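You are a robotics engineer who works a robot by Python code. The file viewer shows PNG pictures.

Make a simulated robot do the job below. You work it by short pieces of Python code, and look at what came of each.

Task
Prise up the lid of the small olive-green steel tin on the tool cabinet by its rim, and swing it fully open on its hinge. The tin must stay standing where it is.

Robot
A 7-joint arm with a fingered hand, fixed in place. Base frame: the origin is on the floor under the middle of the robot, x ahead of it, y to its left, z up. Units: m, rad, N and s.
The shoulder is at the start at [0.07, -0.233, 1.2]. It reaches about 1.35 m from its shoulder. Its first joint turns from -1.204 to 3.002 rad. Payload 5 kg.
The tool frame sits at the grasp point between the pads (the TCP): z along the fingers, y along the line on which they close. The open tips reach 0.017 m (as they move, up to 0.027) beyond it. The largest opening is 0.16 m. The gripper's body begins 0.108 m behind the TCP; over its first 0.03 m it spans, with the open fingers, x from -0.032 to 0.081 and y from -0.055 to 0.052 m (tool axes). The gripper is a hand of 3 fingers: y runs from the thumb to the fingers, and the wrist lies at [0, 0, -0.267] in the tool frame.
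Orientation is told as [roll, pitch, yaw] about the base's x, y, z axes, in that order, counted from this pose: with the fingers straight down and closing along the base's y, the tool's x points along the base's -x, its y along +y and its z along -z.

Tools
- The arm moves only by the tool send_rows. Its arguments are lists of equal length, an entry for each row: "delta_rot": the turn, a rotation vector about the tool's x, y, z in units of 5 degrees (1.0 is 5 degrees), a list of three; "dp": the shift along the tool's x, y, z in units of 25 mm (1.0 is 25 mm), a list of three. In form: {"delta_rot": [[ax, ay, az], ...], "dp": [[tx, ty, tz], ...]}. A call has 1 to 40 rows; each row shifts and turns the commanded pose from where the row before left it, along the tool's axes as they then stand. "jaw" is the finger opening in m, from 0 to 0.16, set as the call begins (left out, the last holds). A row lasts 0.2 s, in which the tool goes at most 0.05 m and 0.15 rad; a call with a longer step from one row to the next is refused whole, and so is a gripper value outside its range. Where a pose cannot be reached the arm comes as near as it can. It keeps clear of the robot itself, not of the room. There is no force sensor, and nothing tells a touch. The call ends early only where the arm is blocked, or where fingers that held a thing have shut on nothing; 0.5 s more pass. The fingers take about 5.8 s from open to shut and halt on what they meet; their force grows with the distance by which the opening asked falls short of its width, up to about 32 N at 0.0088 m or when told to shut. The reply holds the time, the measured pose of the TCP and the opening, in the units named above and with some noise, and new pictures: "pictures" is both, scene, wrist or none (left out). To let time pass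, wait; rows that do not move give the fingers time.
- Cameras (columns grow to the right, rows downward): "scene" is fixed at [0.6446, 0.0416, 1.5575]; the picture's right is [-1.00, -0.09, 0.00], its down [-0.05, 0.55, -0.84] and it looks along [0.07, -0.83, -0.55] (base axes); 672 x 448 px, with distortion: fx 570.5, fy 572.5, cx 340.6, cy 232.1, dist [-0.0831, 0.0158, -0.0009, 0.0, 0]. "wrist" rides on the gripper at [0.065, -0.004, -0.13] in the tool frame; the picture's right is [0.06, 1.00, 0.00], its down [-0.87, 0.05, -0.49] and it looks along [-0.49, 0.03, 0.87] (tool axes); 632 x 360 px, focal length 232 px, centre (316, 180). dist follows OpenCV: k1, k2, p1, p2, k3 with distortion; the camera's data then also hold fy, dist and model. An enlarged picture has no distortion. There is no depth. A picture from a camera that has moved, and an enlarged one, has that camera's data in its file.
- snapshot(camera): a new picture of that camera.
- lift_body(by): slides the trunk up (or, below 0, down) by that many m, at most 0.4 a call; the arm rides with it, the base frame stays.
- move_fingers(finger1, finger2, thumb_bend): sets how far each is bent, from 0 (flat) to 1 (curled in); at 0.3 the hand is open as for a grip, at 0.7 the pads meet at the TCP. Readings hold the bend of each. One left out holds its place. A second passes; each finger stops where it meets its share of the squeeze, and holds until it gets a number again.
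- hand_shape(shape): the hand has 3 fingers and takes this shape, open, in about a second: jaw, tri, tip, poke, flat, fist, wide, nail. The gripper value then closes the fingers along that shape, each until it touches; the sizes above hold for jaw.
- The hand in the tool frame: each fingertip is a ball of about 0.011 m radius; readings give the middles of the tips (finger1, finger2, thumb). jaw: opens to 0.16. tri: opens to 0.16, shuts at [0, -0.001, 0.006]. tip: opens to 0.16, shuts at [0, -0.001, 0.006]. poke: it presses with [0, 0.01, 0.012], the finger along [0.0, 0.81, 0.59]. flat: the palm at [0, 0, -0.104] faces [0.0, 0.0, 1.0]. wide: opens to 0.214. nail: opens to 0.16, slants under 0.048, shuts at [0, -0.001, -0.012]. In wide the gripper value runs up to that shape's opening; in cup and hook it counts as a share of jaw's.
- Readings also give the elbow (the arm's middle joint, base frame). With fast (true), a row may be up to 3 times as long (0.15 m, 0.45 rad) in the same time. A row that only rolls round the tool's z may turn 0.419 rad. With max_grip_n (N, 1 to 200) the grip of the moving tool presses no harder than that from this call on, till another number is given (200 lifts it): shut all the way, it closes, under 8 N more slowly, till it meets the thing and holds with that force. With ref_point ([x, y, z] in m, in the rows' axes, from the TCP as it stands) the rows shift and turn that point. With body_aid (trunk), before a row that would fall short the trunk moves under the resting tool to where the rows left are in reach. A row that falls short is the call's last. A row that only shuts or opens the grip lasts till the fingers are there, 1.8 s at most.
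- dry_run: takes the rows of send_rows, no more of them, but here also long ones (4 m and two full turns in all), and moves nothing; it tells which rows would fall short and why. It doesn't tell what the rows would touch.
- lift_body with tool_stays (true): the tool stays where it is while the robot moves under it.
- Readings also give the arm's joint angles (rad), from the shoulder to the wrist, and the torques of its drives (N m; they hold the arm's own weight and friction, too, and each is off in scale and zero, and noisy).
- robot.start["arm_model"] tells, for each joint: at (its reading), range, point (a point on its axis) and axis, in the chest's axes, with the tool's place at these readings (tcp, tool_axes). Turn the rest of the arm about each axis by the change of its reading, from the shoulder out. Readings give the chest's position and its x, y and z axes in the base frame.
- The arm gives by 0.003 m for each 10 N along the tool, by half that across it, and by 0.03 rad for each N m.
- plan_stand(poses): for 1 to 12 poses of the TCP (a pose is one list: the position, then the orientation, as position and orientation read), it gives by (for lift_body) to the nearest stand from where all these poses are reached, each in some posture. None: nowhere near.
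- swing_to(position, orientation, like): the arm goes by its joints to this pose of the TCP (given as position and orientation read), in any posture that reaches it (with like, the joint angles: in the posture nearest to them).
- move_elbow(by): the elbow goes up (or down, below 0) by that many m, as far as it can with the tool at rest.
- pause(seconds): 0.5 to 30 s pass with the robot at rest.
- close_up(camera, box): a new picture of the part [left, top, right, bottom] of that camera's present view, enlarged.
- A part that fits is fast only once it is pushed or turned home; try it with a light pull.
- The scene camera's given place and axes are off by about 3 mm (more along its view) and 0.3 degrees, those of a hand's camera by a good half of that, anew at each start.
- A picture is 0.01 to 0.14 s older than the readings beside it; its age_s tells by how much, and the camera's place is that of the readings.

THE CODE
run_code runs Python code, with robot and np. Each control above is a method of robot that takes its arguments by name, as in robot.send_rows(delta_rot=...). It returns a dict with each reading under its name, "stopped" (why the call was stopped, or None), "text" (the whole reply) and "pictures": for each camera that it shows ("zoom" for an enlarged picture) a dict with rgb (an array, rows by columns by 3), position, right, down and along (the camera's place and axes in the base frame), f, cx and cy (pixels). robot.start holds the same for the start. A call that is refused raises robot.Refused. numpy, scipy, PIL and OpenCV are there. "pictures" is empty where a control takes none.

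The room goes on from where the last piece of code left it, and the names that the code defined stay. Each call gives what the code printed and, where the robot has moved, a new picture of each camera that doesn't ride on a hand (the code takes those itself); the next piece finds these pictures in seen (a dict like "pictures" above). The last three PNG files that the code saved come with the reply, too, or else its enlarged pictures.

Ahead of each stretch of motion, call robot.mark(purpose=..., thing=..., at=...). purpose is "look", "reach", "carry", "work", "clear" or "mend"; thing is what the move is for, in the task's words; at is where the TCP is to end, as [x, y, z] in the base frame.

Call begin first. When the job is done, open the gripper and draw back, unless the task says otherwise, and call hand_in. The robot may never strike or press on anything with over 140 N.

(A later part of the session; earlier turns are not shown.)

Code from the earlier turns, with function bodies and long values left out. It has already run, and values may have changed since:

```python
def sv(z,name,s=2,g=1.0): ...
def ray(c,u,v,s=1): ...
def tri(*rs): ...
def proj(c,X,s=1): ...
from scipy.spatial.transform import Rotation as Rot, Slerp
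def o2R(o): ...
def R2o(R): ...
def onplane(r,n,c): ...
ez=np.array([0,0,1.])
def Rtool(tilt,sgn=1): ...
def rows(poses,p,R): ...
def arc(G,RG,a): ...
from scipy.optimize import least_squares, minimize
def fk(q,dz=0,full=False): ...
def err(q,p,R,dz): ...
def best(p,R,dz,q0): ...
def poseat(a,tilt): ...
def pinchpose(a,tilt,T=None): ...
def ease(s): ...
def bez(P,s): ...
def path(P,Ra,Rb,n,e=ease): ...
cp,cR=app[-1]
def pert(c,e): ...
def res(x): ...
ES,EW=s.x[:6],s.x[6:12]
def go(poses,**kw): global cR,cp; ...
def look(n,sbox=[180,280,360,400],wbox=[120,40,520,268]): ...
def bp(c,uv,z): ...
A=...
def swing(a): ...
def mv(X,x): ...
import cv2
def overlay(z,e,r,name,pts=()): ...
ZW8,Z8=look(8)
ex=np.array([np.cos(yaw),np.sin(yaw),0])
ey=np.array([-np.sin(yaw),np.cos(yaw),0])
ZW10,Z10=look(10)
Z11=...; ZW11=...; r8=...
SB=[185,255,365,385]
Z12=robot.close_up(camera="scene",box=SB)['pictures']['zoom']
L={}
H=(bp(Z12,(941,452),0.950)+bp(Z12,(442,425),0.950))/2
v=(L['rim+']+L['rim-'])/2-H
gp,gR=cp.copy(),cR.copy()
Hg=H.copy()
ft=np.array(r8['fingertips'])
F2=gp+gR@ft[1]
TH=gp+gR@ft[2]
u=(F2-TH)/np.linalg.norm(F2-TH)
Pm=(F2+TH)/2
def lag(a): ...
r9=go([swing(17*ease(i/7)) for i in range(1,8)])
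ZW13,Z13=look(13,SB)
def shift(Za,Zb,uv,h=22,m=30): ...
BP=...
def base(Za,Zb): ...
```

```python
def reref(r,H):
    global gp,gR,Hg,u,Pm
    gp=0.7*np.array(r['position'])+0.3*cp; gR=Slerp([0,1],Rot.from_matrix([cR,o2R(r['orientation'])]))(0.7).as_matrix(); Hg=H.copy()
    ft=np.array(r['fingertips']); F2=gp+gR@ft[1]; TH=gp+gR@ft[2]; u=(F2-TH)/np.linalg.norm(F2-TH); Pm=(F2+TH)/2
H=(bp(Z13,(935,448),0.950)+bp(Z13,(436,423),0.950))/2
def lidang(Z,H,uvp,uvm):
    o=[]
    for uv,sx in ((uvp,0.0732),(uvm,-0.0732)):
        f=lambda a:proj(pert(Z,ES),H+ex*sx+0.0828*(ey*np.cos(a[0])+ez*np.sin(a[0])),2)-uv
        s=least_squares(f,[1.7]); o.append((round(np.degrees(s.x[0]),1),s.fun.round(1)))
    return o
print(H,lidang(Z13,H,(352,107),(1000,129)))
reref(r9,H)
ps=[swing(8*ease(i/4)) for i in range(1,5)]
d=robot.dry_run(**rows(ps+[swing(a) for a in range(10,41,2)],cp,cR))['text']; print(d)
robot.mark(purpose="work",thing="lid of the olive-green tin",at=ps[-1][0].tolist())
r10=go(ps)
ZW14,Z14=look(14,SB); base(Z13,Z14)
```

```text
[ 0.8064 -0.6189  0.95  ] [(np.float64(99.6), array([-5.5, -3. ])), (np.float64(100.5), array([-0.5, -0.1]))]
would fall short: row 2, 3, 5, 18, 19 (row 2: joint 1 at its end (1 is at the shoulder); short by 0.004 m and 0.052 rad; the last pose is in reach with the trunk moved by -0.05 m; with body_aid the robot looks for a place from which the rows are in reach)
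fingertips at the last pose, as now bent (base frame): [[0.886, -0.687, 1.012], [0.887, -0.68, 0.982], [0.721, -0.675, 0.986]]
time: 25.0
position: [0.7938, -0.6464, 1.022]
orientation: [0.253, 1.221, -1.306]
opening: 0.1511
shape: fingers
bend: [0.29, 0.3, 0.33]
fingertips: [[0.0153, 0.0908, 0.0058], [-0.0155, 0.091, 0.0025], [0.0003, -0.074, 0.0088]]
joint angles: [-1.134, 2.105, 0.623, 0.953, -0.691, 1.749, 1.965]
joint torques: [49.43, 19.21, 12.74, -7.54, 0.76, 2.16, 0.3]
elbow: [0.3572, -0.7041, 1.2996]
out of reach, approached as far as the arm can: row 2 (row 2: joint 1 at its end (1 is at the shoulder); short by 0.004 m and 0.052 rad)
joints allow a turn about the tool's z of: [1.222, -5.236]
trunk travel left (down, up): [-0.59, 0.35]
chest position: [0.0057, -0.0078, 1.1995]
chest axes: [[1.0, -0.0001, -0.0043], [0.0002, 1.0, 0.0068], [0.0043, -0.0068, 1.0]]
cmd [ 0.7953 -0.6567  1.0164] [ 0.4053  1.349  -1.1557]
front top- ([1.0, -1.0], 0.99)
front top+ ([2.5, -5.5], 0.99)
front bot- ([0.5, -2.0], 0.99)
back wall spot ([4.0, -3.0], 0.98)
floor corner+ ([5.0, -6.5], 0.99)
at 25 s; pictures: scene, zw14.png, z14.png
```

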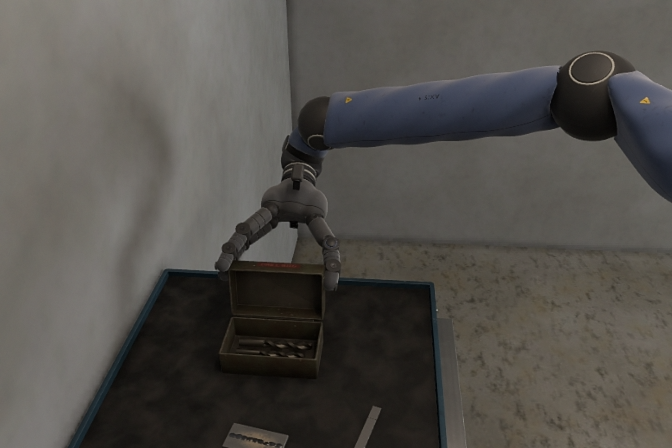

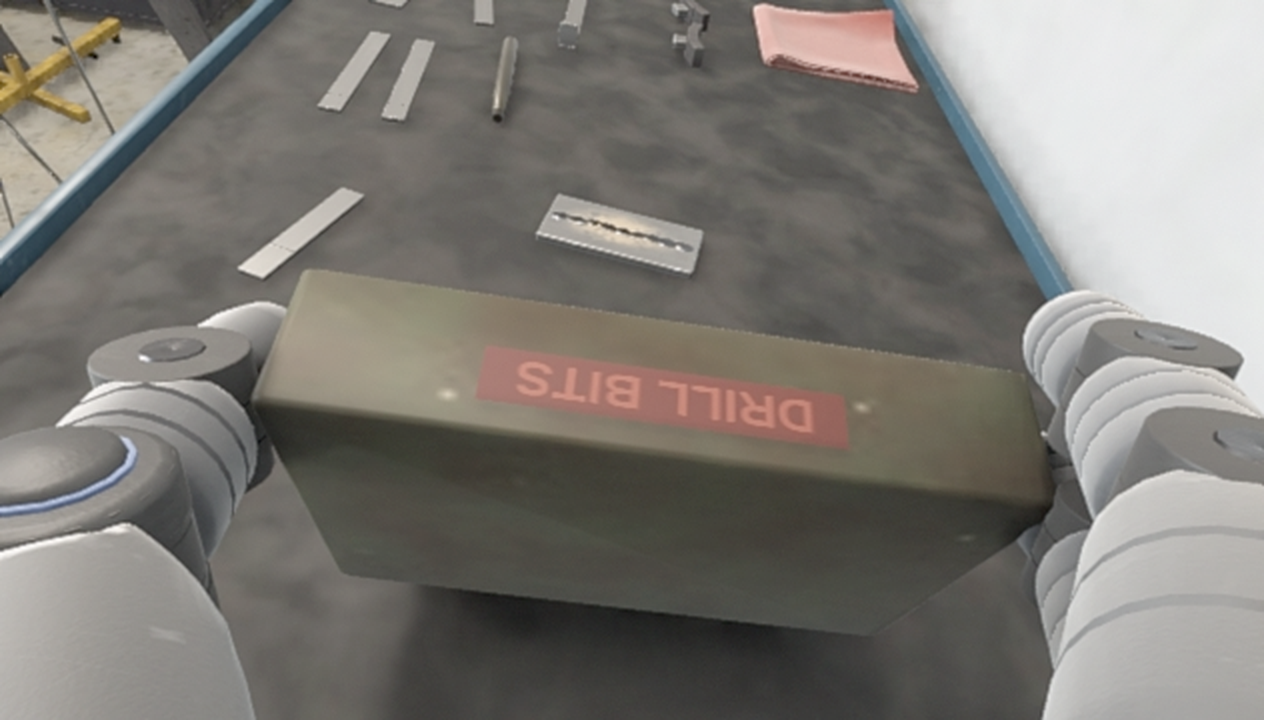

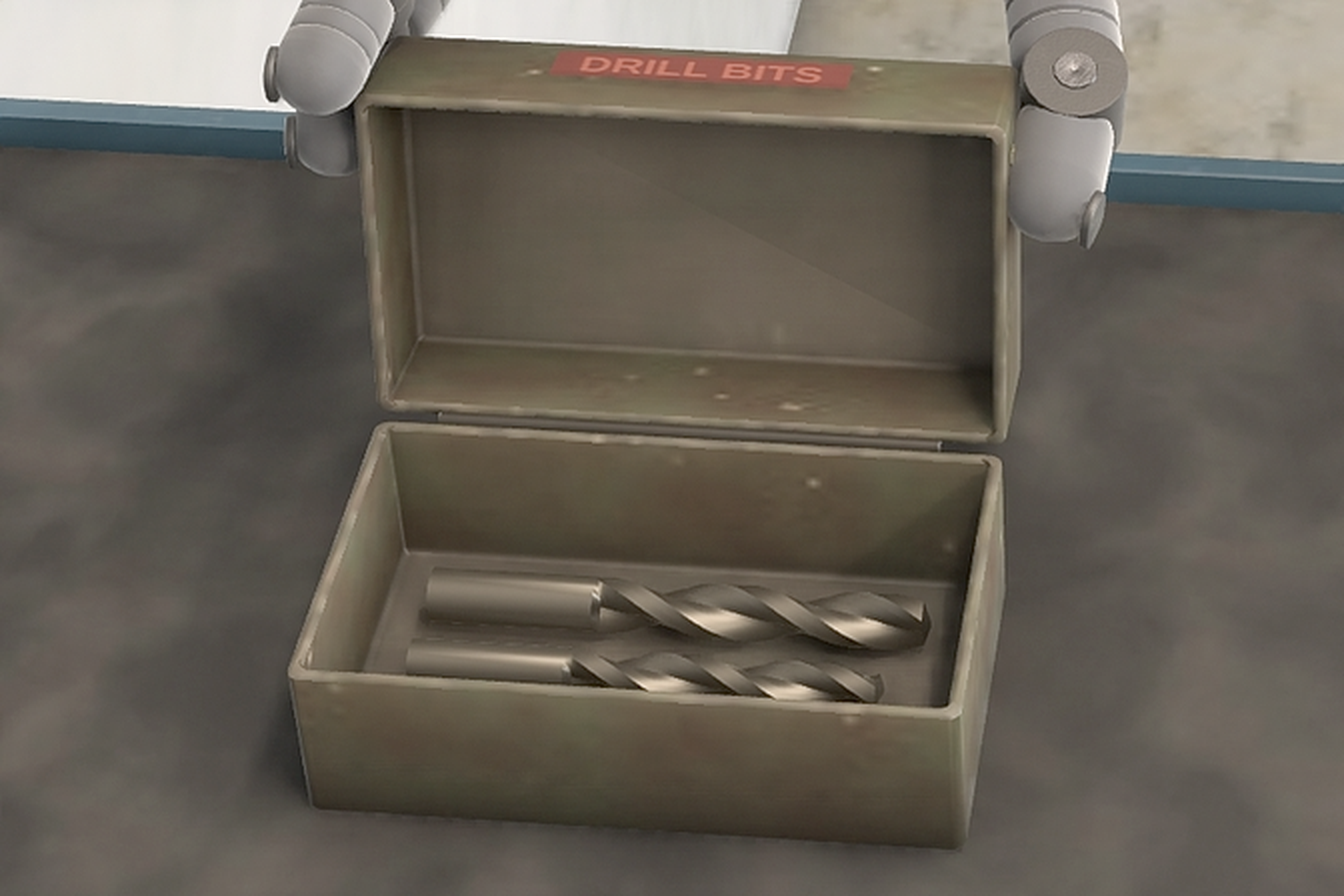

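```python
cp=np.array(r10['position']); cR=o2R(r10['orientation'])
print(robot.dry_run(dp=[[0,0,0]],delta_rot=[[0,0,0]])['text']); print(cp+np.array(r10['fingertips'])@cR.T)
ha,hb=bp(Z14,(940,446),0.950),bp(Z14,(441,417),0.950); H=(ha+hb)/2
yaw=np.arctan2(*(hb-ha)[[1,0]]); print(H,yaw)
ex=np.array([np.cos(yaw),np.sin(yaw),0]); ey=np.array([-np.sin(yaw),np.cos(yaw),0])
reref(r10,H)
qn=np.array(r10['joint angles']); print(fk(qn)[0]-cp)
for dz in (0,-0.1,-0.15,-0.2,-0.25,-0.3):
    q=qn.copy(); print('dz',dz)
    for a in (0,5,10,15,20,30):
        q,m,e=best(*swing(a),dz,q); print(a,q.round(2),round(m,3),round(e,4),fk(q,dz,True)[2][3].round(2))
print(robot.plan_stand(poses=[np.r_[swing(a)[0],R2o(swing(a)[1])].tolist() for a in (0,5,10,15,20,25,30)])['text'])
```

```text
every row is in reach
fingertips at the last pose, as now bent (base frame): [[0.883, -0.634, 1.043], [0.886, -0.647, 1.016], [0.72, -0.64, 1.014]]
[[ 0.8829 -0.6335  1.0422]
 [ 0.8858 -0.6468  1.0144]
 [ 0.7201 -0.64    1.013 ]]
[ 0.8056 -0.6203  0.95  ] -0.00017731111813080314
[-0.0037  0.0073  0.0079]
dz 0
0 [-1.17  2.11  0.63  0.92 -0.67  1.77  1.97] -0.017 0.0 [ 0.37 -0.7   1.29]
5 [-1.25  2.19  0.58  0.8  -0.86  1.96  1.72] -0.094 0.0 [ 0.4  -0.68  1.28]
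10 [-1.32  2.24  0.52  0.71 -0.91  2.14  1.59] -0.165 0.0 [ 0.43 -0.66  1.26]
15 [-1.39  2.25  0.55  0.65 -0.89  2.25  1.59] -0.24 0.0 [ 0.44 -0.66  1.23]
20 [-1.47  2.25  0.62  0.59 -0.86  2.33  1.62] -0.318 0.0 [ 0.44 -0.66  1.21]
30 [-1.63  2.27  0.77  0.46 -0.82  2.49  1.67] -0.479 0.0 [ 0.45 -0.64  1.15]
dz -0.1
0 [-0.99  2.12  0.56  0.94 -0.64  1.81  2.1 ] 0.16 0.0 [ 0.35 -0.7   1.24]
5 [-1.07  2.14  0.58  0.87 -0.76  1.92  1.95] 0.084 0.0 [ 0.37 -0.69  1.23]
10 [-1.14  2.14  0.64  0.82 -0.78  2.    1.93] 0.008 0.0 [ 0.38 -0.69  1.21]
15 [-1.22  2.14  0.71  0.77 -0.79  2.08  1.91] -0.069 0.0 [ 0.38 -0.69  1.18]
20 [-1.3   2.14  0.77  0.72 -0.81  2.15  1.9 ] -0.146 0.0 [ 0.39 -0.69  1.16]
30 [-1.45  2.16  0.9   0.64 -0.83  2.3   1.87] -0.294 0.0 [ 0.41 -0.68  1.12]
dz -0.15
0 [-0.93  2.07  0.6   0.98 -0.37  1.79  2.44] 0.221 0.0 [ 0.32 -0.72  1.2 ]
5 [-1.01  2.08  0.67  0.91 -0.55  1.86  2.27] 0.144 0.0 [ 0.34 -0.71  1.18]
10 [-1.09  2.09  0.73  0.86 -0.65  1.94  2.17] 0.067 0.0 [ 0.35 -0.71  1.17]
15 [-1.16  2.09  0.79  0.81 -0.71  2.02  2.1 ] -0.01 0.0 [ 0.36 -0.71  1.15]
20 [-1.24  2.1   0.85  0.76 -0.76  2.09  2.05] -0.084 0.0 [ 0.37 -0.7   1.13]
30 [-1.38  2.12  0.97  0.68 -0.83  2.23  1.98] -0.227 0.0 [ 0.39 -0.7   1.09]
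dz -0.2
0 [-0.92  2.03  0.68  0.98 -0.1   1.79  2.79] 0.213 0.0 [ 0.3  -0.72  1.14]
5 [-0.98  2.03  0.77  0.94 -0.3   1.84  2.61] 0.168 0.0 [ 0.31 -0.72  1.13]
10 [-1.05  2.05  0.82  0.88 -0.5   1.9   2.42] 0.103 0.0 [ 0.33 -0.72  1.12]
15 [-1.12  2.06  0.88  0.83 -0.62  1.97  2.3 ] 0.033 0.0 [ 0.34 -0.72  1.1 ]
20 [-1.19  2.07  0.93  0.78 -0.71  2.04  2.21] -0.037 0.0 [ 0.35 -0.71  1.09]
30 [-1.32  2.09  1.04  0.71 -0.82  2.18  2.09] -0.172 0.0 [ 0.37 -0.71  1.06]
dz -0.25
0 [-0.87  2.06  0.69  0.95 -0.12  1.83  2.82] 0.179 0.0 [ 0.31 -0.72  1.11]
5 [-0.98  2.02  0.85  0.92 -0.14  1.85  2.85] 0.157 0.0 [ 0.31 -0.73  1.08]
10 [-1.04  2.02  0.92  0.88 -0.34  1.89  2.66] 0.117 0.0 [ 0.32 -0.72  1.07]
15 [-1.09  2.04  0.97  0.84 -0.52  1.95  2.49] 0.06 0.0 [ 0.33 -0.72  1.06]
20 [-1.15  2.05  1.02  0.79 -0.64  2.01  2.37] -0.001 0.0 [ 0.34 -0.72  1.05]
30 [-1.28  2.07  1.11  0.73 -0.81  2.13  2.21] -0.126 0.0 [ 0.36 -0.71  1.02]
dz -0.3
0 [-0.84  2.08  0.71  0.9  -0.14  1.87  2.86] 0.14 0.0 [ 0.31 -0.71  1.08]
5 [-0.93  2.05  0.86  0.88 -0.17  1.88  2.88] 0.124 0.0 [ 0.31 -0.72  1.05]
10 [-1.04  2.02  1.02  0.86 -0.2   1.9   2.89] 0.112 0.0 [ 0.31 -0.73  1.02]
15 [-1.08  2.03  1.06  0.83 -0.41  1.93  2.69] 0.073 0.0 [ 0.32 -0.72  1.01]
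20 [-1.13  2.04  1.1   0.79 -0.57  1.98  2.53] 0.023 0.0 [ 0.33 -0.72  1.01]
30 [-1.24  2.06  1.19  0.73 -0.79  2.09  2.32] -0.087 0.0 [ 0.35 -0.71  0.98]
by: -0.1
at 25 s; pictures: scene
```

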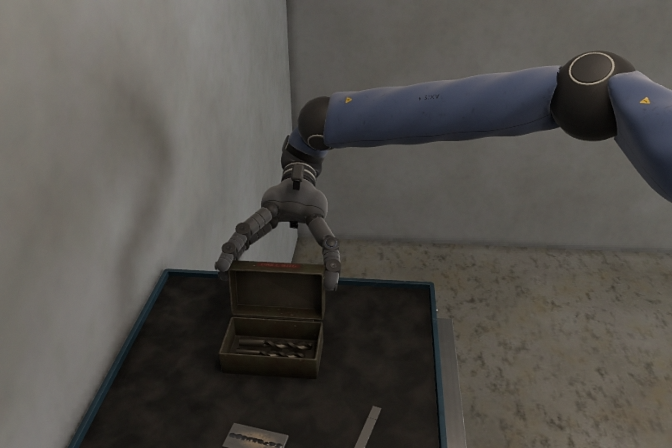

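```python
def lag(a): return 1.3*a
gp=gp+[0,0,-0.0005]; Pm=Pm+[0,0,-0.0005]
cp=cp+[0,0,0.001]
ps=[swing(8*ease(i/5)) for i in range(1,6)]
d=robot.dry_run(**rows(ps+[swing(a) for a in range(10,41,2)],cp,cR))['text']; print(d)
if 'every row' in d:
    robot.mark(purpose="work",thing="lid of the olive-green tin",at=ps[-1][0].tolist())
    r=robot.move_fingers(finger1=0.22); print(r['bend'],r['fingertips'])
    r11=go(ps)
    ZW15,Z15=look(15,SB); base(Z14,Z15)
```

```text
every row is in reach
fingertips at the last pose, as now bent (base frame): [[0.884, -0.664, 1.007], [0.886, -0.682, 0.983], [0.721, -0.676, 0.985]]
[0.22, 0.3, 0.33] [[0.0148, 0.1002, 0.0024], [-0.0155, 0.091, 0.0025], [0.0003, -0.074, 0.0088]]
time: 27.4
position: [0.7945, -0.6561, 1.0182]
orientation: [0.217, 1.186, -1.34]
opening: 0.1596
shape: fingers
bend: [0.22, 0.3, 0.33]
fingertips: [[0.0148, 0.1002, 0.0024], [-0.0147, 0.092, 0.0029], [0.0003, -0.074, 0.0088]]
joint angles: [-1.121, 2.119, 0.578, 0.939, -0.675, 1.747, 1.963]
joint torques: [45.31, 17.25, 12.78, -7.86, 0.66, 0.52, 0.02]
elbow: [0.3624, -0.7031, 1.3082]
joints allow a turn about the tool's z of: [1.396, -5.585]
trunk travel left (down, up): [-0.59, 0.35]
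chest position: [0.0053, -0.0071, 1.1993]
chest axes: [[1.0, 0.0, -0.0039], [0.0, 1.0, 0.0064], [0.0039, -0.0064, 1.0]]
cmd [ 0.7939 -0.6546  1.0179] [ 0.2051  1.1823 -1.3517]
front top- ([0.5, -29.0], 0.97)
front top+ ([1.0, -29.5], 0.98)
front bot- ([-3.0, -8.0], 0.97)
back wall spot ([1.0, -9.5], 0.98)
floor corner+ ([0.5, -7.5], 0.96)
at 27 s; pictures: scene, zw15.png, z15.png
```

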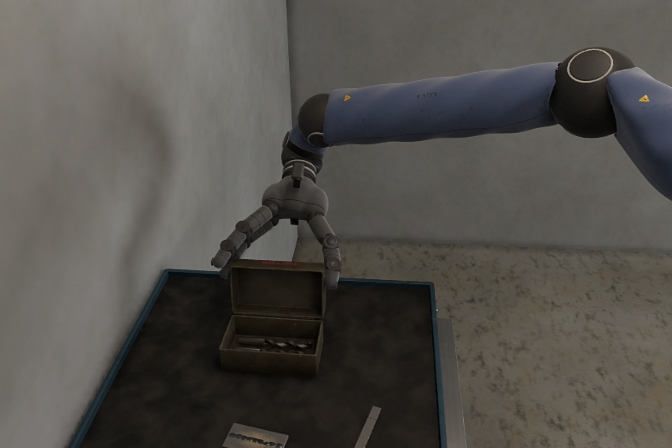

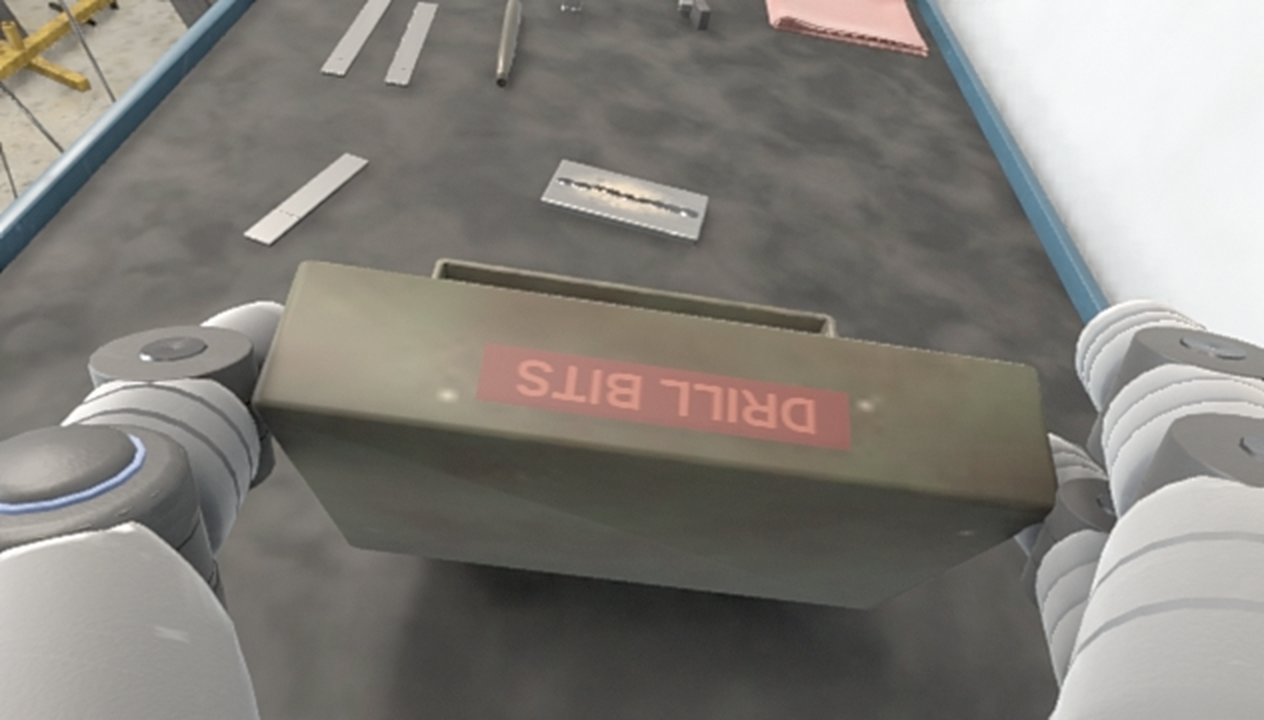

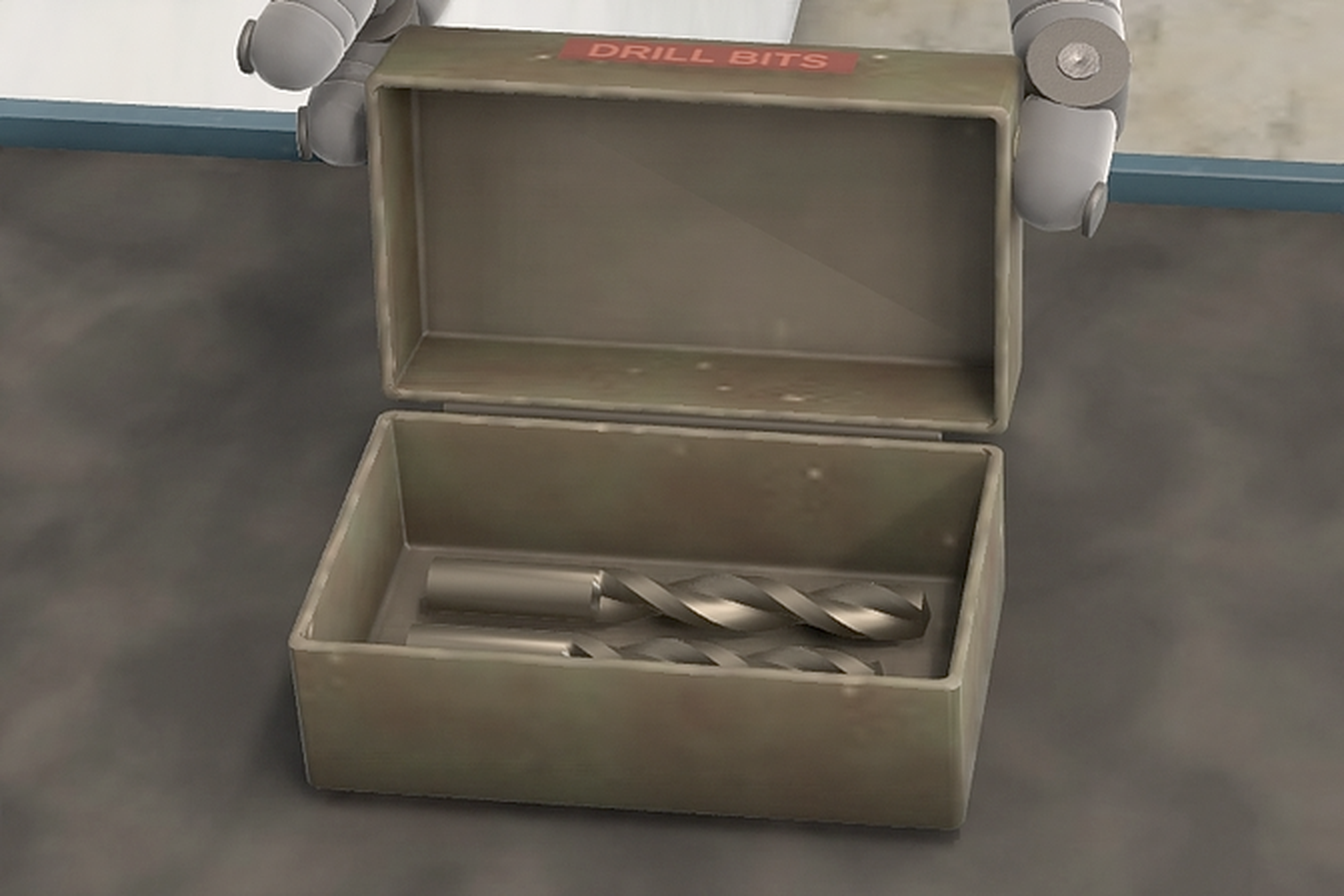

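```python
E=H+ey*0.004+ez*(0.908-0.950)   # back bottom edge
f14={'ft-':bp(Z14,(962,711),0.9495),'ft+':bp(Z14,(289,676),0.9495),'h-':ha,'h+':hb}
f15={'ft-':(962.5,682),'ft+':(290,646.5),'h-':(941,436),'h+':(443,407)}
s=least_squares(lambda x:np.concatenate([proj(pert(Z15,ES),E+Rot.from_rotvec(ex*x[0]).apply(f14[k]-E)+[x[1],x[2],0],2)-f15[k] for k in f14]),[0,0,0],x_scale=0.001)
tip=np.degrees(s.x[0]); print('tip',tip,s.x[1:],s.fun.round(1))
H15=E+Rot.from_rotvec(ex*s.x[0]).apply(H-E)+[s.x[1],s.x[2],0]
print('lid before',lidang(Z14,H,(357,101),(1006,127)),'now',lidang(Z15,H15,(367,81),(1009,108)))
print('offset',f14['ft-']-A[1],f14['ft+']-A[4])
```

```text
tip 3.5140862908978026 [ 0.0003 -0.0013] [-0.3 -0.2 -0.1  0.2 -0.2 -0.1  0.7  0.1]
lid before [(np.float64(99.1), array([-3.8, -2.2])), (np.float64(101.0), array([-1. , -0.3]))] now [(np.float64(103.1), array([-3.9, -2.6])), (np.float64(104.6), array([-0.8, -0.2]))]
offset [ 0.0031 -0.0093  0.    ] [ 0.0042 -0.0085  0.    ]
at 27 s; pictures: none, as the robot has not moved
```

```python
dv=(ey*0.30-ez*0.95)*0.0025
ps=[(cp+dv*k,cR) for k in (0.5,1.0)]
d=robot.dry_run(**rows(ps,cp,cR))['text']; print(d)
def state(Za,Zb,pa):
    pb={k:tuple(np.array(v)+shift(Za,Zb,v,h=14)[0]) for k,v in pa.items()}
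    s=least_squares(lambda x:np.concatenate([proj(pert(Zb,ES),E+Rot.from_rotvec([0,0,x[3]]).apply(Rot.from_rotvec(ex*x[0]).apply(f14[k]-E))+[x[1],x[2],0],2)-pb[k] for k in f14]),[0,0,0,0],x_scale=0.001)
    print(pb); print('tip',np.degrees(s.x[0]),s.x[1:],s.fun.round(1))
    return pb,E+Rot.from_rotvec(ex*s.x[0]).apply(H-E)+[s.x[1],s.x[2],0]
if 'every row' in d:
    robot.mark(purpose="work",thing="lid of the olive-green tin",at=ps[-1][0].tolist())
    r12=go(ps)
    ZW16,Z16=look(16,SB); f16,H16=state(Z15,Z16,f15)
    l16=[np.array(v)+shift(Z15,Z16,v,h=12)[0] for v in ((367,81),(1009,108))]; print(l16,lidang(Z16,H16,*l16))
```

```text
every row is in reach
fingertips at the last pose, as now bent (base frame): [[0.892, -0.644, 1.037], [0.887, -0.655, 1.008], [0.72, -0.648, 1.007]]
time: 28.2
position: [0.7931, -0.6548, 1.0171]
orientation: [0.223, 1.187, -1.335]
opening: 0.1596
shape: fingers
bend: [0.22, 0.3, 0.33]
fingertips: [[0.0148, 0.1002, 0.0024], [-0.0147, 0.092, 0.0029], [0.0003, -0.074, 0.0088]]
joint angles: [-1.122, 2.119, 0.579, 0.939, -0.675, 1.744, 1.962]
joint torques: [42.39, 18.01, 8.59, -6.81, 0.5, -0.11, 0.07]
elbow: [0.363, -0.7058, 1.3071]
joints allow a turn about the tool's z of: [1.396, -5.411]
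trunk travel left (down, up): [-0.59, 0.35]
chest position: [0.0049, -0.007, 1.1994]
chest axes: [[1.0, -0.0001, -0.0036], [0.0001, 1.0, 0.0062], [0.0035, -0.0062, 1.0]]
cmd [ 0.7939 -0.6539  1.0155] [ 0.2051  1.1823 -1.3517]
{'ft-': (np.float64(962.5), np.float64(683.0)), 'ft+': (np.float64(290.0), np.float64(647.5)), 'h-': (np.float64(940.5), np.float64(436.0)), 'h+': (np.float64(442.0), np.float64(407.0))}
tip 3.321059907418649 [ 0.0004 -0.0014  0.0011] [-0.4 -0.5 -0.3  0.5 -0.3 -0.3  1.1  0.3]
[array([367. ,  83.5]), array([1009. ,  108.5])] [(np.float64(102.5), array([-5.5, -3.6])), (np.float64(104.5), array([-1.5, -0.4]))]
at 28 s; pictures: scene, zw16.png, z16.png
```

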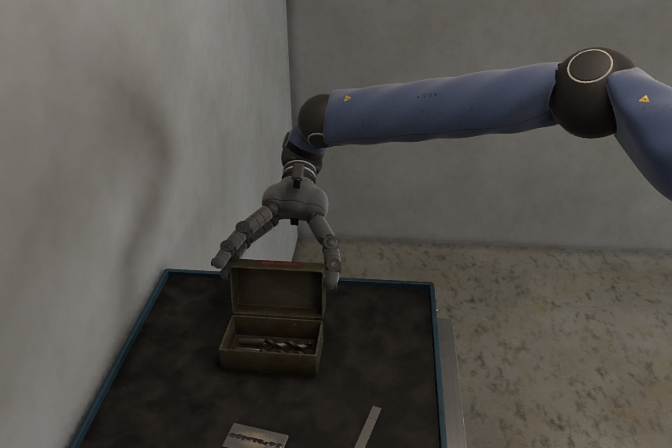

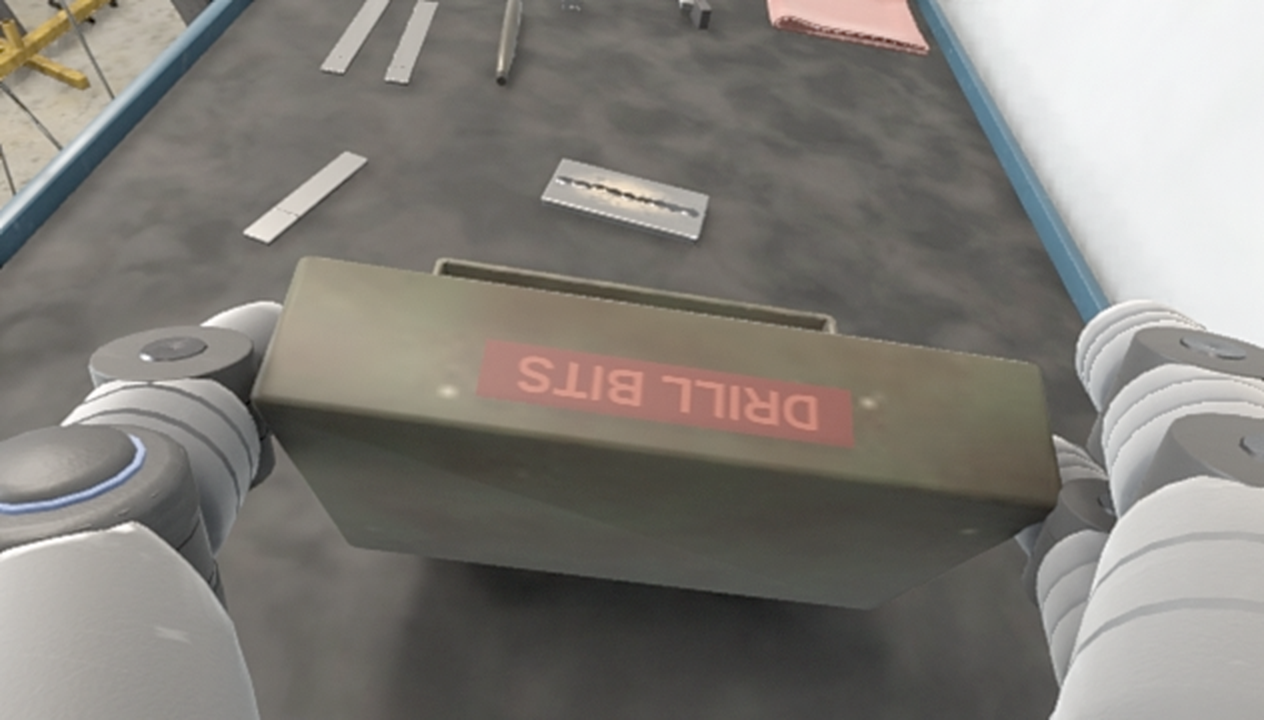

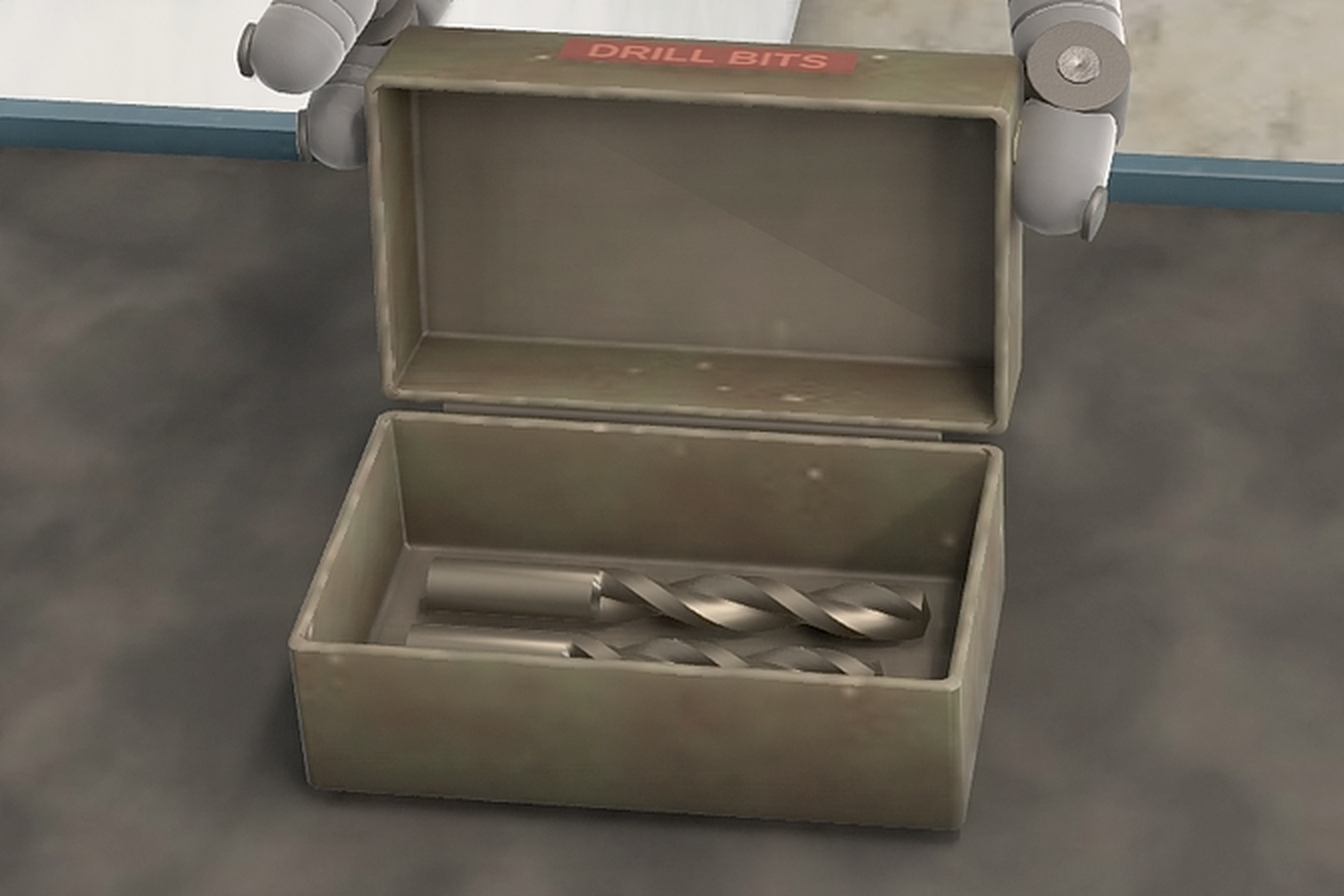

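```python
g0=np.array(r12['position'])+[0,0,0.0002]; gR0=Slerp([0,1],Rot.from_matrix([cR,o2R(r12['orientation'])]))(0.6).as_matrix()
E2=E+[0.0004,-0.0014,0]
ps=[]
for f,l,t in zip([0.2,0.55,0.85,1,1,1,1],[0.2,0.6,1,1,1,0.7,0],[0,0,0.05,0.3,0.65,0.92,1]):
    M=Rot.from_rotvec(-ex*np.radians(3.3)*f).as_matrix()
    ps.append((E2+M@(g0-E2)+ez*0.001*l+t*np.array([-0.005,0.005,0]),M@gR0))
d=robot.dry_run(**rows(ps,cp,cR))['text']; print(d)
if 'every row' in d:
    robot.mark(purpose="mend",thing="olive-green tin",at=ps[-1][0].tolist())
    r13=go(ps)
    ZW17,Z17=look(17,SB); f17,H17=state(Z16,Z17,f16)
    l17=[np.array(v)+shift(Z14,Z17,v,h=12)[0] for v in ((357,101),(1006,127))]; print(l17,lidang(Z17,H17,*l17))
    print('offset',bp(Z17,f17['ft-'],0.9495)-A[1],bp(Z17,f17['ft+'],0.9495)-A[4])
```

```text
every row is in reach
fingertips at the last pose, as now bent (base frame): [[0.886, -0.633, 1.041], [0.881, -0.645, 1.012], [0.714, -0.638, 1.01]]
time: 29.8
position: [0.7877, -0.6451, 1.0201]
orientation: [0.193, 1.129, -1.366]
opening: 0.1589
shape: fingers
bend: [0.22, 0.29, 0.33]
fingertips: [[0.0148, 0.1002, 0.0024], [-0.0147, 0.092, 0.0029], [-0.0005, -0.0737, 0.0085]]
joint angles: [-1.044, 2.108, 0.534, 1.018, -0.707, 1.66, 1.955]
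joint torques: [43.4, 21.55, 13.13, -6.49, 0.59, 1.45, -0.03]
elbow: [0.3491, -0.706, 1.3252]
joints allow a turn about the tool's z of: [1.745, -6.109]
trunk travel left (down, up): [-0.59, 0.35]
chest position: [0.0054, -0.0074, 1.1994]
chest axes: [[1.0, 0.0, -0.004], [0.0, 1.0, 0.0066], [0.004, -0.0066, 1.0]]
cmd [ 0.7881 -0.6434  1.0193] [ 0.1852  1.1288 -1.3697]
{'ft-': (np.float64(974.5), np.float64(717.0)), 'ft+': (np.float64(302.0), np.float64(675.0)), 'h-': (np.float64(955.5), np.float64(452.0)), 'h+': (np.float64(455.0), np.float64(418.5))}
tip 0.32156763125452814 [-0.0036  0.0011 -0.0111] [-0.5 -0.7 -0.6  0.8 -0.4 -0.3  1.5  0.4]
[array([343. , 102.5]), array([1023. ,  137.5])] [(np.float64(95.9), array([19.7,  9.9])), (np.float64(98.9), array([-3.7, -0.8]))]
offset [ 0.0002 -0.0078  0.    ] [ 0.0015 -0.009   0.    ]
at 30 s; pictures: scene, zw17.png, z17.png
```

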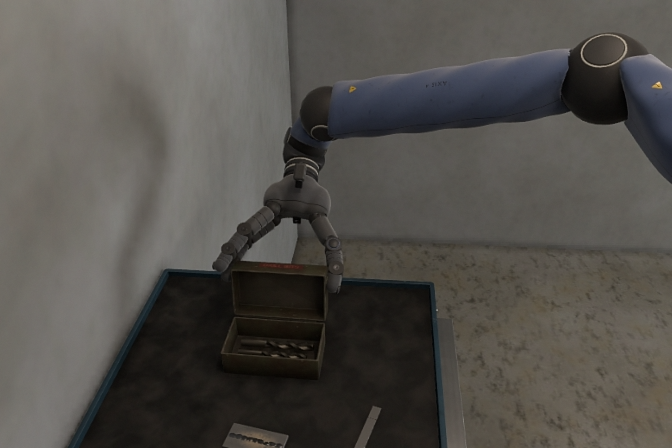

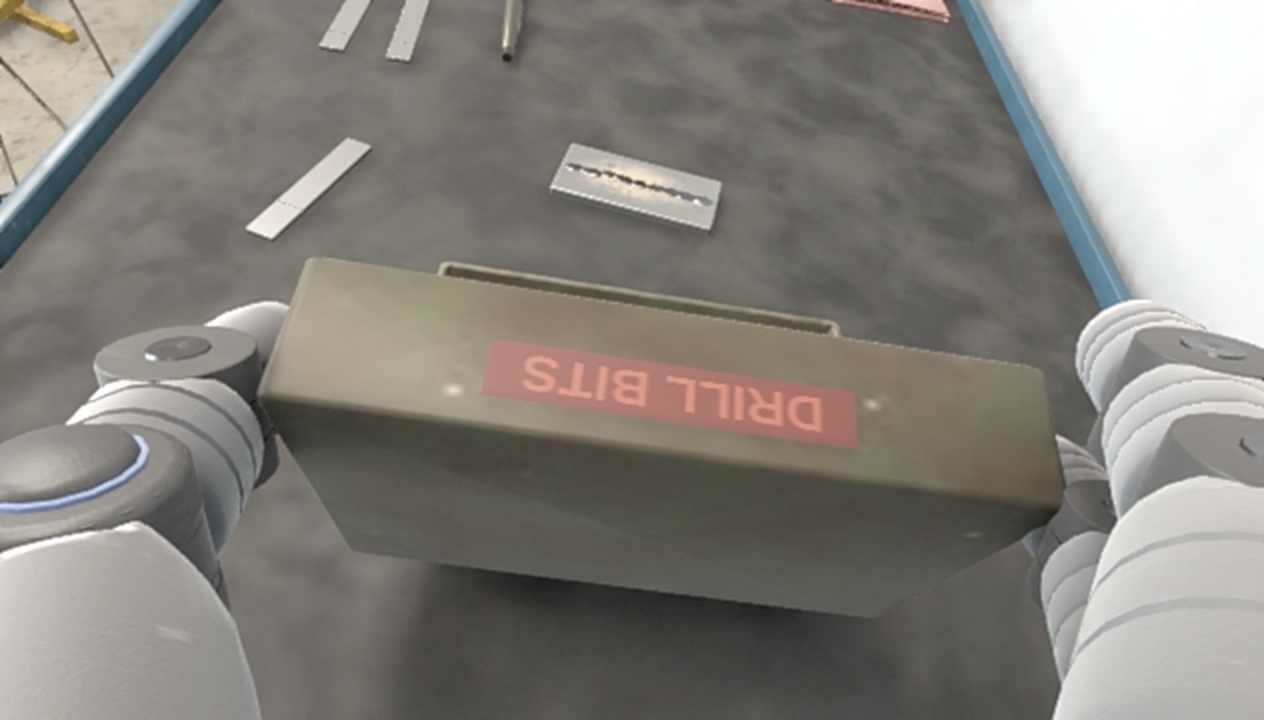

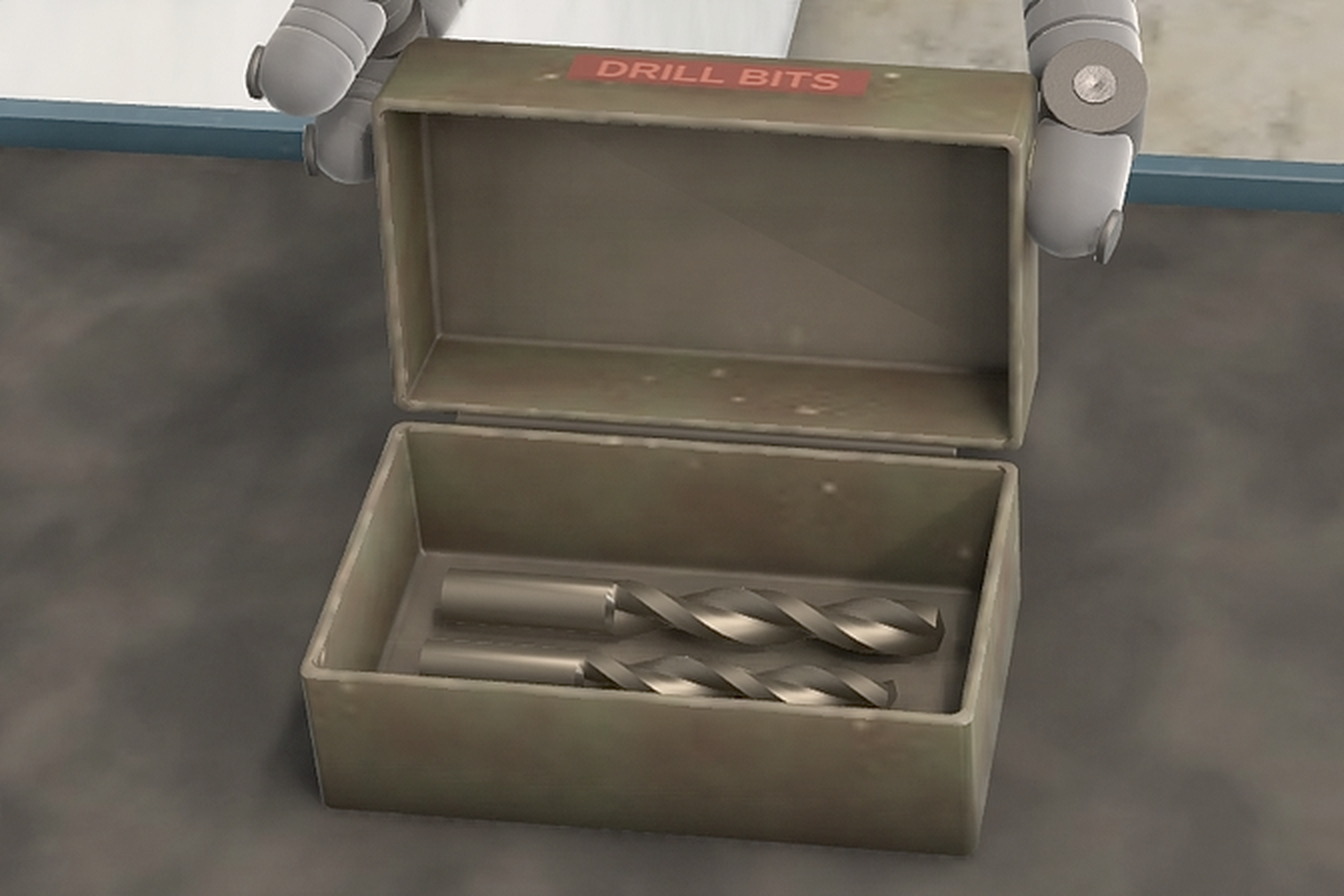

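```python
end=cp-cR[:,2]*0.05+np.array([-0.03,0,0.13])
robot.mark(purpose="clear",thing="lid of the olive-green tin",at=end.tolist())
r=robot.move_fingers(finger2=0.22,thumb_bend=0.39); print(r['text']); r14=r
ZW18,Z18=look(18,SB); f18,H18=state(Z17,Z18,f17)
print([shift(Z17,Z18,v,h=12,m=8) for v in ((1023,137),(700,78),(400,112))])
```

```text
time: 31.1
position: [0.7877, -0.645, 1.0196]
orientation: [0.191, 1.131, -1.366]
opening: 0.1647
shape: fingers
bend: [0.22, 0.25, 0.33]
fingertips: [[0.0148, 0.1002, 0.0024], [-0.0153, 0.0976, 0.0023], [0.0, -0.0784, 0.0066]]
joint angles: [-1.044, 2.11, 0.534, 1.016, -0.705, 1.662, 1.955]
joint torques: [47.4, 21.84, 11.71, -5.4, 0.49, 1.53, 0.06]
elbow: [0.3481, -0.704, 1.3264]
trunk travel left (down, up): [-0.59, 0.35]
chest position: [0.0056, -0.0074, 1.1994]
chest axes: [[1.0, 0.0, -0.0042], [0.0, 1.0, 0.0066], [0.0042, -0.0066, 1.0]]
{'ft-': (np.float64(975.5), np.float64(718.0)), 'ft+': (np.float64(303.0), np.float64(676.0)), 'h-': (np.float64(956.5), np.float64(453.0)), 'h+': (np.float64(457.0), np.float64(419.5))}
tip 0.3454567362386457 [-0.004   0.0014 -0.0119] [-0.3 -0.4 -0.5  0.5  0.  -0.2  0.8  0.2]
[([-5.5, -1.0], 0.65), ([1.0, 1.0], 0.95), ([1.5, 0.5], 0.99)]
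at 31 s; pictures: scene, zw18.png, z18.png
```

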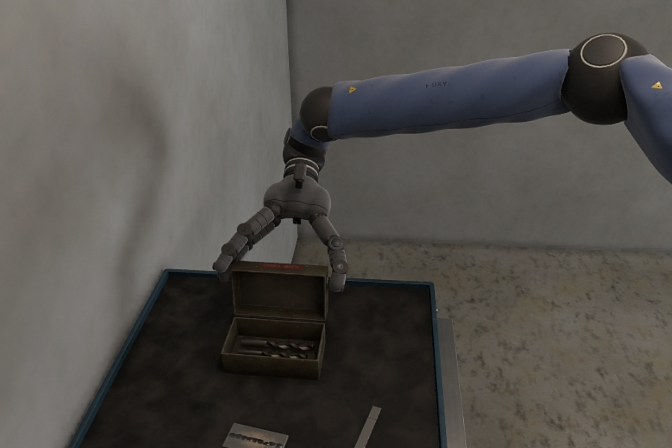

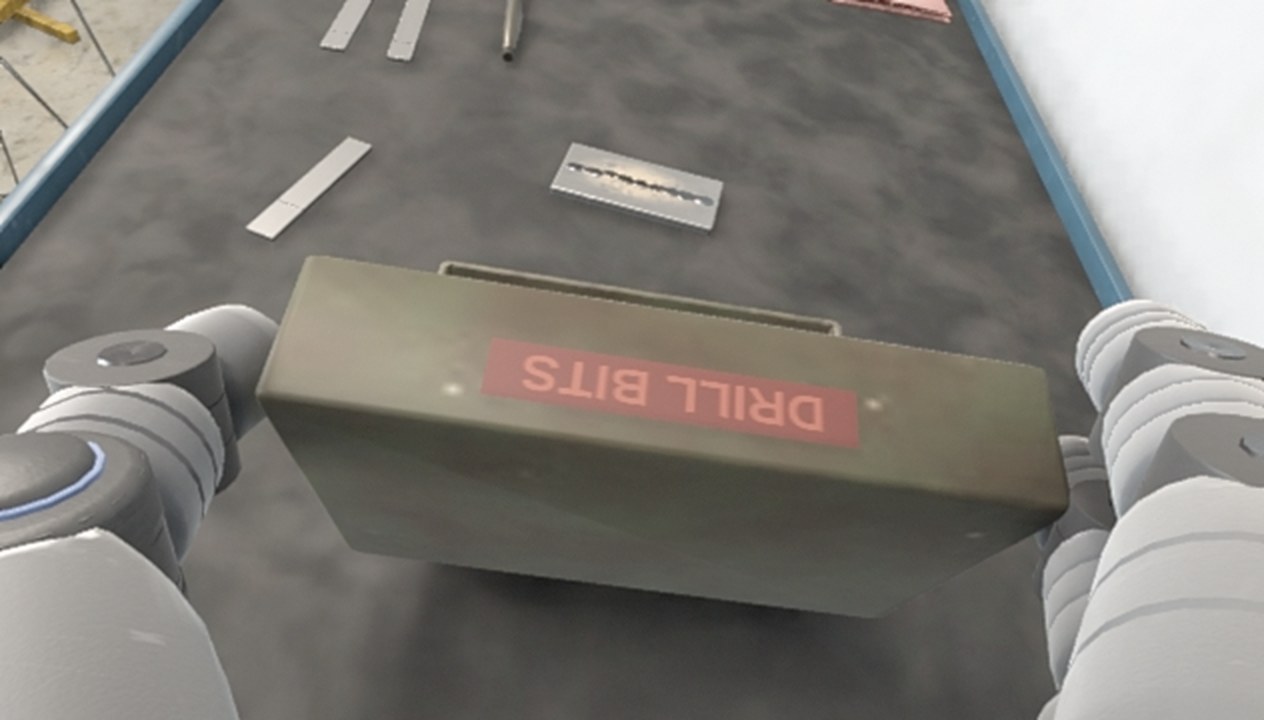

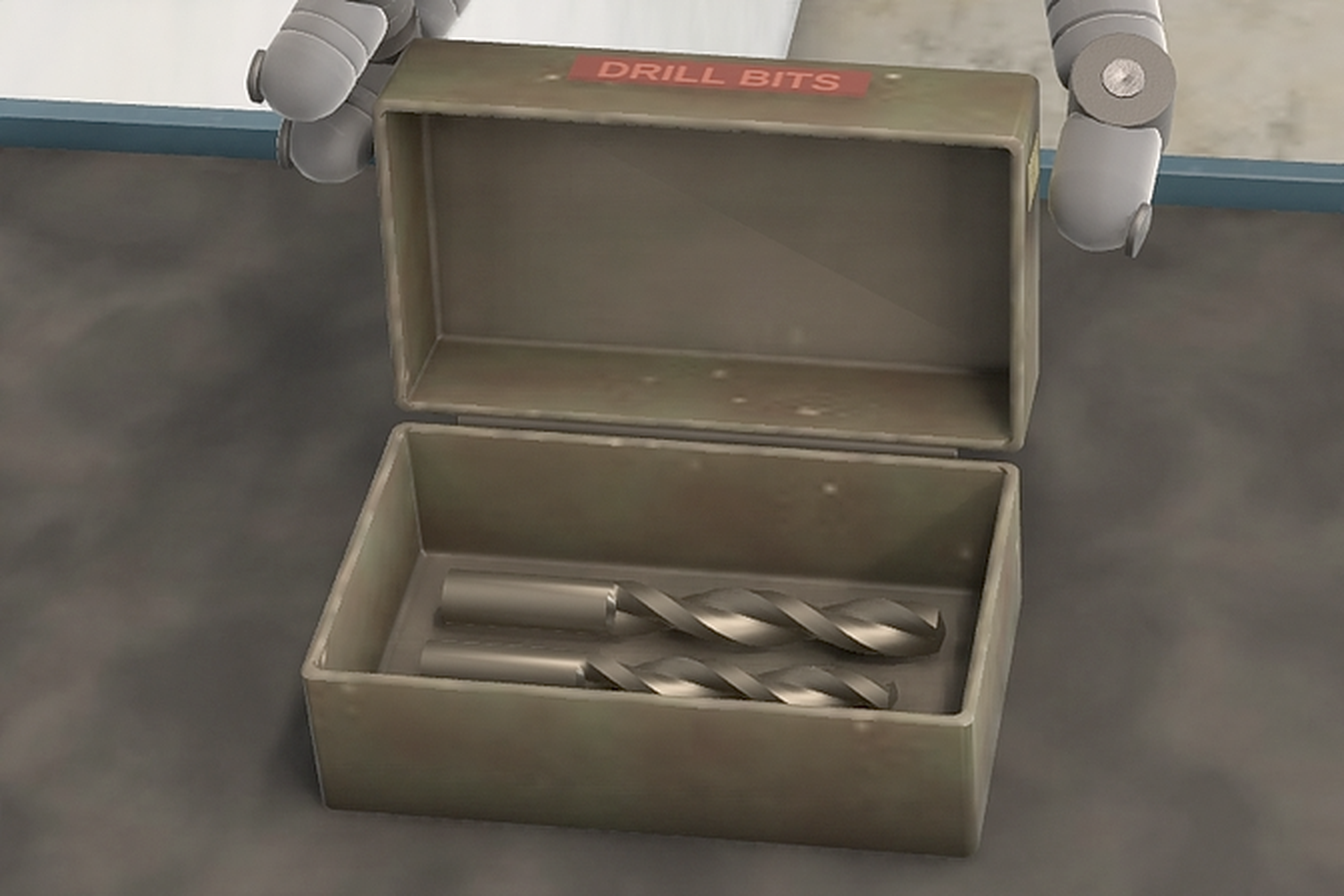

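```python
def gray(Z): 
    g=cv2.cvtColor(Z['rgb'],cv2.COLOR_RGB2GRAY).astype(np.float32); return cv2.GaussianBlur(g,(0,0),1.0)
def track(Za,Zb,uv,guess,h=10,m=5):
    a=cv2.getRectSubPix(gray(Za),(2*h,2*h),((uv[0]+.5)/2-.5,(uv[1]+.5)/2-.5)); b=cv2.getRectSubPix(gray(Zb),(2*(h+m),2*(h+m)),((guess[0]+.5)/2-.5,(guess[1]+.5)/2-.5))
    a=cv2.resize(a,None,fx=8,fy=8,interpolation=cv2.INTER_CUBIC); b=cv2.resize(b,None,fx=8,fy=8,interpolation=cv2.INTER_CUBIC)
    _,v,_,l=cv2.minMaxLoc(cv2.matchTemplate(b,a,cv2.TM_CCOEFF_NORMED)); return np.array(guess)+(np.array(l)/8-m)*2,v
c14=pert(Z14,ES); a0=np.radians(100); er=ey*np.cos(a0)+ez*np.sin(a0); en=-ey*np.sin(a0)+ez*np.cos(a0)
bf=[(956,710),(297,672),(388,428),(995,461)]; BX=[bp(Z14,v,0.9495) for v in bf]
bf+=[(813,483)]; BX+=[onplane(ray(c14,813,483,2),ey,ey@H+0.005)]
lf=[(555,60),(848,76),(700,68),(876,69)]; LX=[onplane(ray(c14,*v,2),er,er@H+0.0835) for v in lf]
for v in [(985,135),(385,106),(390,402),(997,435)]: lf.append(v); LX.append(onplane(ray(c14,*v,2),en,en@H))
def model(x,Z):
    Rb=Rot.from_rotvec([0,0,x[3]])*Rot.from_rotvec(ex*x[0]); Rl=Rot.from_rotvec(ex*x[4])
    X=[E+Rb.apply(p-E)+[x[1],x[2],0] for p in BX]+[E+Rb.apply(H+Rl.apply(p-H)-E)+[x[1],x[2],0] for p in LX]
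    return np.array([proj(pert(Z,ES),p,2) for p in X])
def fit(Z,x):
    for it in range(3):
        g=model(x,Z); o=[track(Z14,Z,v,q) for v,q in zip(bf+lf,g)]; U=np.array([a for a,_ in o])
        s=least_squares(lambda x:(model(x,Z)-U).ravel(),x,x_scale=0.001,loss='soft_l1',f_scale=0.5); x=s.x
    print('tip %.2f dx %.4f dy %.4f yaw %.2f lid %.2f'%(np.degrees(x[0]),x[1],x[2],np.degrees(x[3]),100+np.degrees(x[4])),'res',np.median(abs(s.fun)).round(2),abs(s.fun).max().round(1),min(v for _,v in o)); return x
for nm,Z,x in [(12,Z12,[0,-0.001,0.002,0.006,-0.28]),(13,Z13,[0,0.001,0.001,0.01,0]),(15,Z15,[0.06,0,-0.001,0,0]),(16,Z16,[0.06,0,-0.001,0,0]),(17,Z17,[0,-0.004,0.001,-0.01,-0.02]),(18,Z18,[0,-0.004,0.001,-0.01,-0.02])]:
    print(nm,end=' '); x18=fit(Z,np.array(x,float))
```

```text
12 tip -0.21 dx -0.0007 dy 0.0015 yaw 0.45 lid 85.99 res 0.83 7.7 0.7941095232963562
13 tip 0.31 dx 0.0007 dy 0.0016 yaw 0.55 lid 99.97 res 0.06 0.5 0.9902615547180176
15 tip 3.58 dx 0.0002 dy -0.0012 yaw -0.16 lid 99.85 res 0.31 1.8 0.9474390745162964
16 tip 3.47 dx 0.0002 dy -0.0012 yaw -0.15 lid 99.90 res 0.29 2.2 0.9493629336357117
17 tip 0.14 dx -0.0038 dy 0.0007 yaw -0.86 lid 98.56 res 0.23 2.0 0.9814033508300781
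18 tip 0.09 dx -0.0041 dy 0.0009 yaw -0.88 lid 98.55 res 0.24 1.7 0.980774462223053
at 31 s; pictures: none, as the robot has not moved
```

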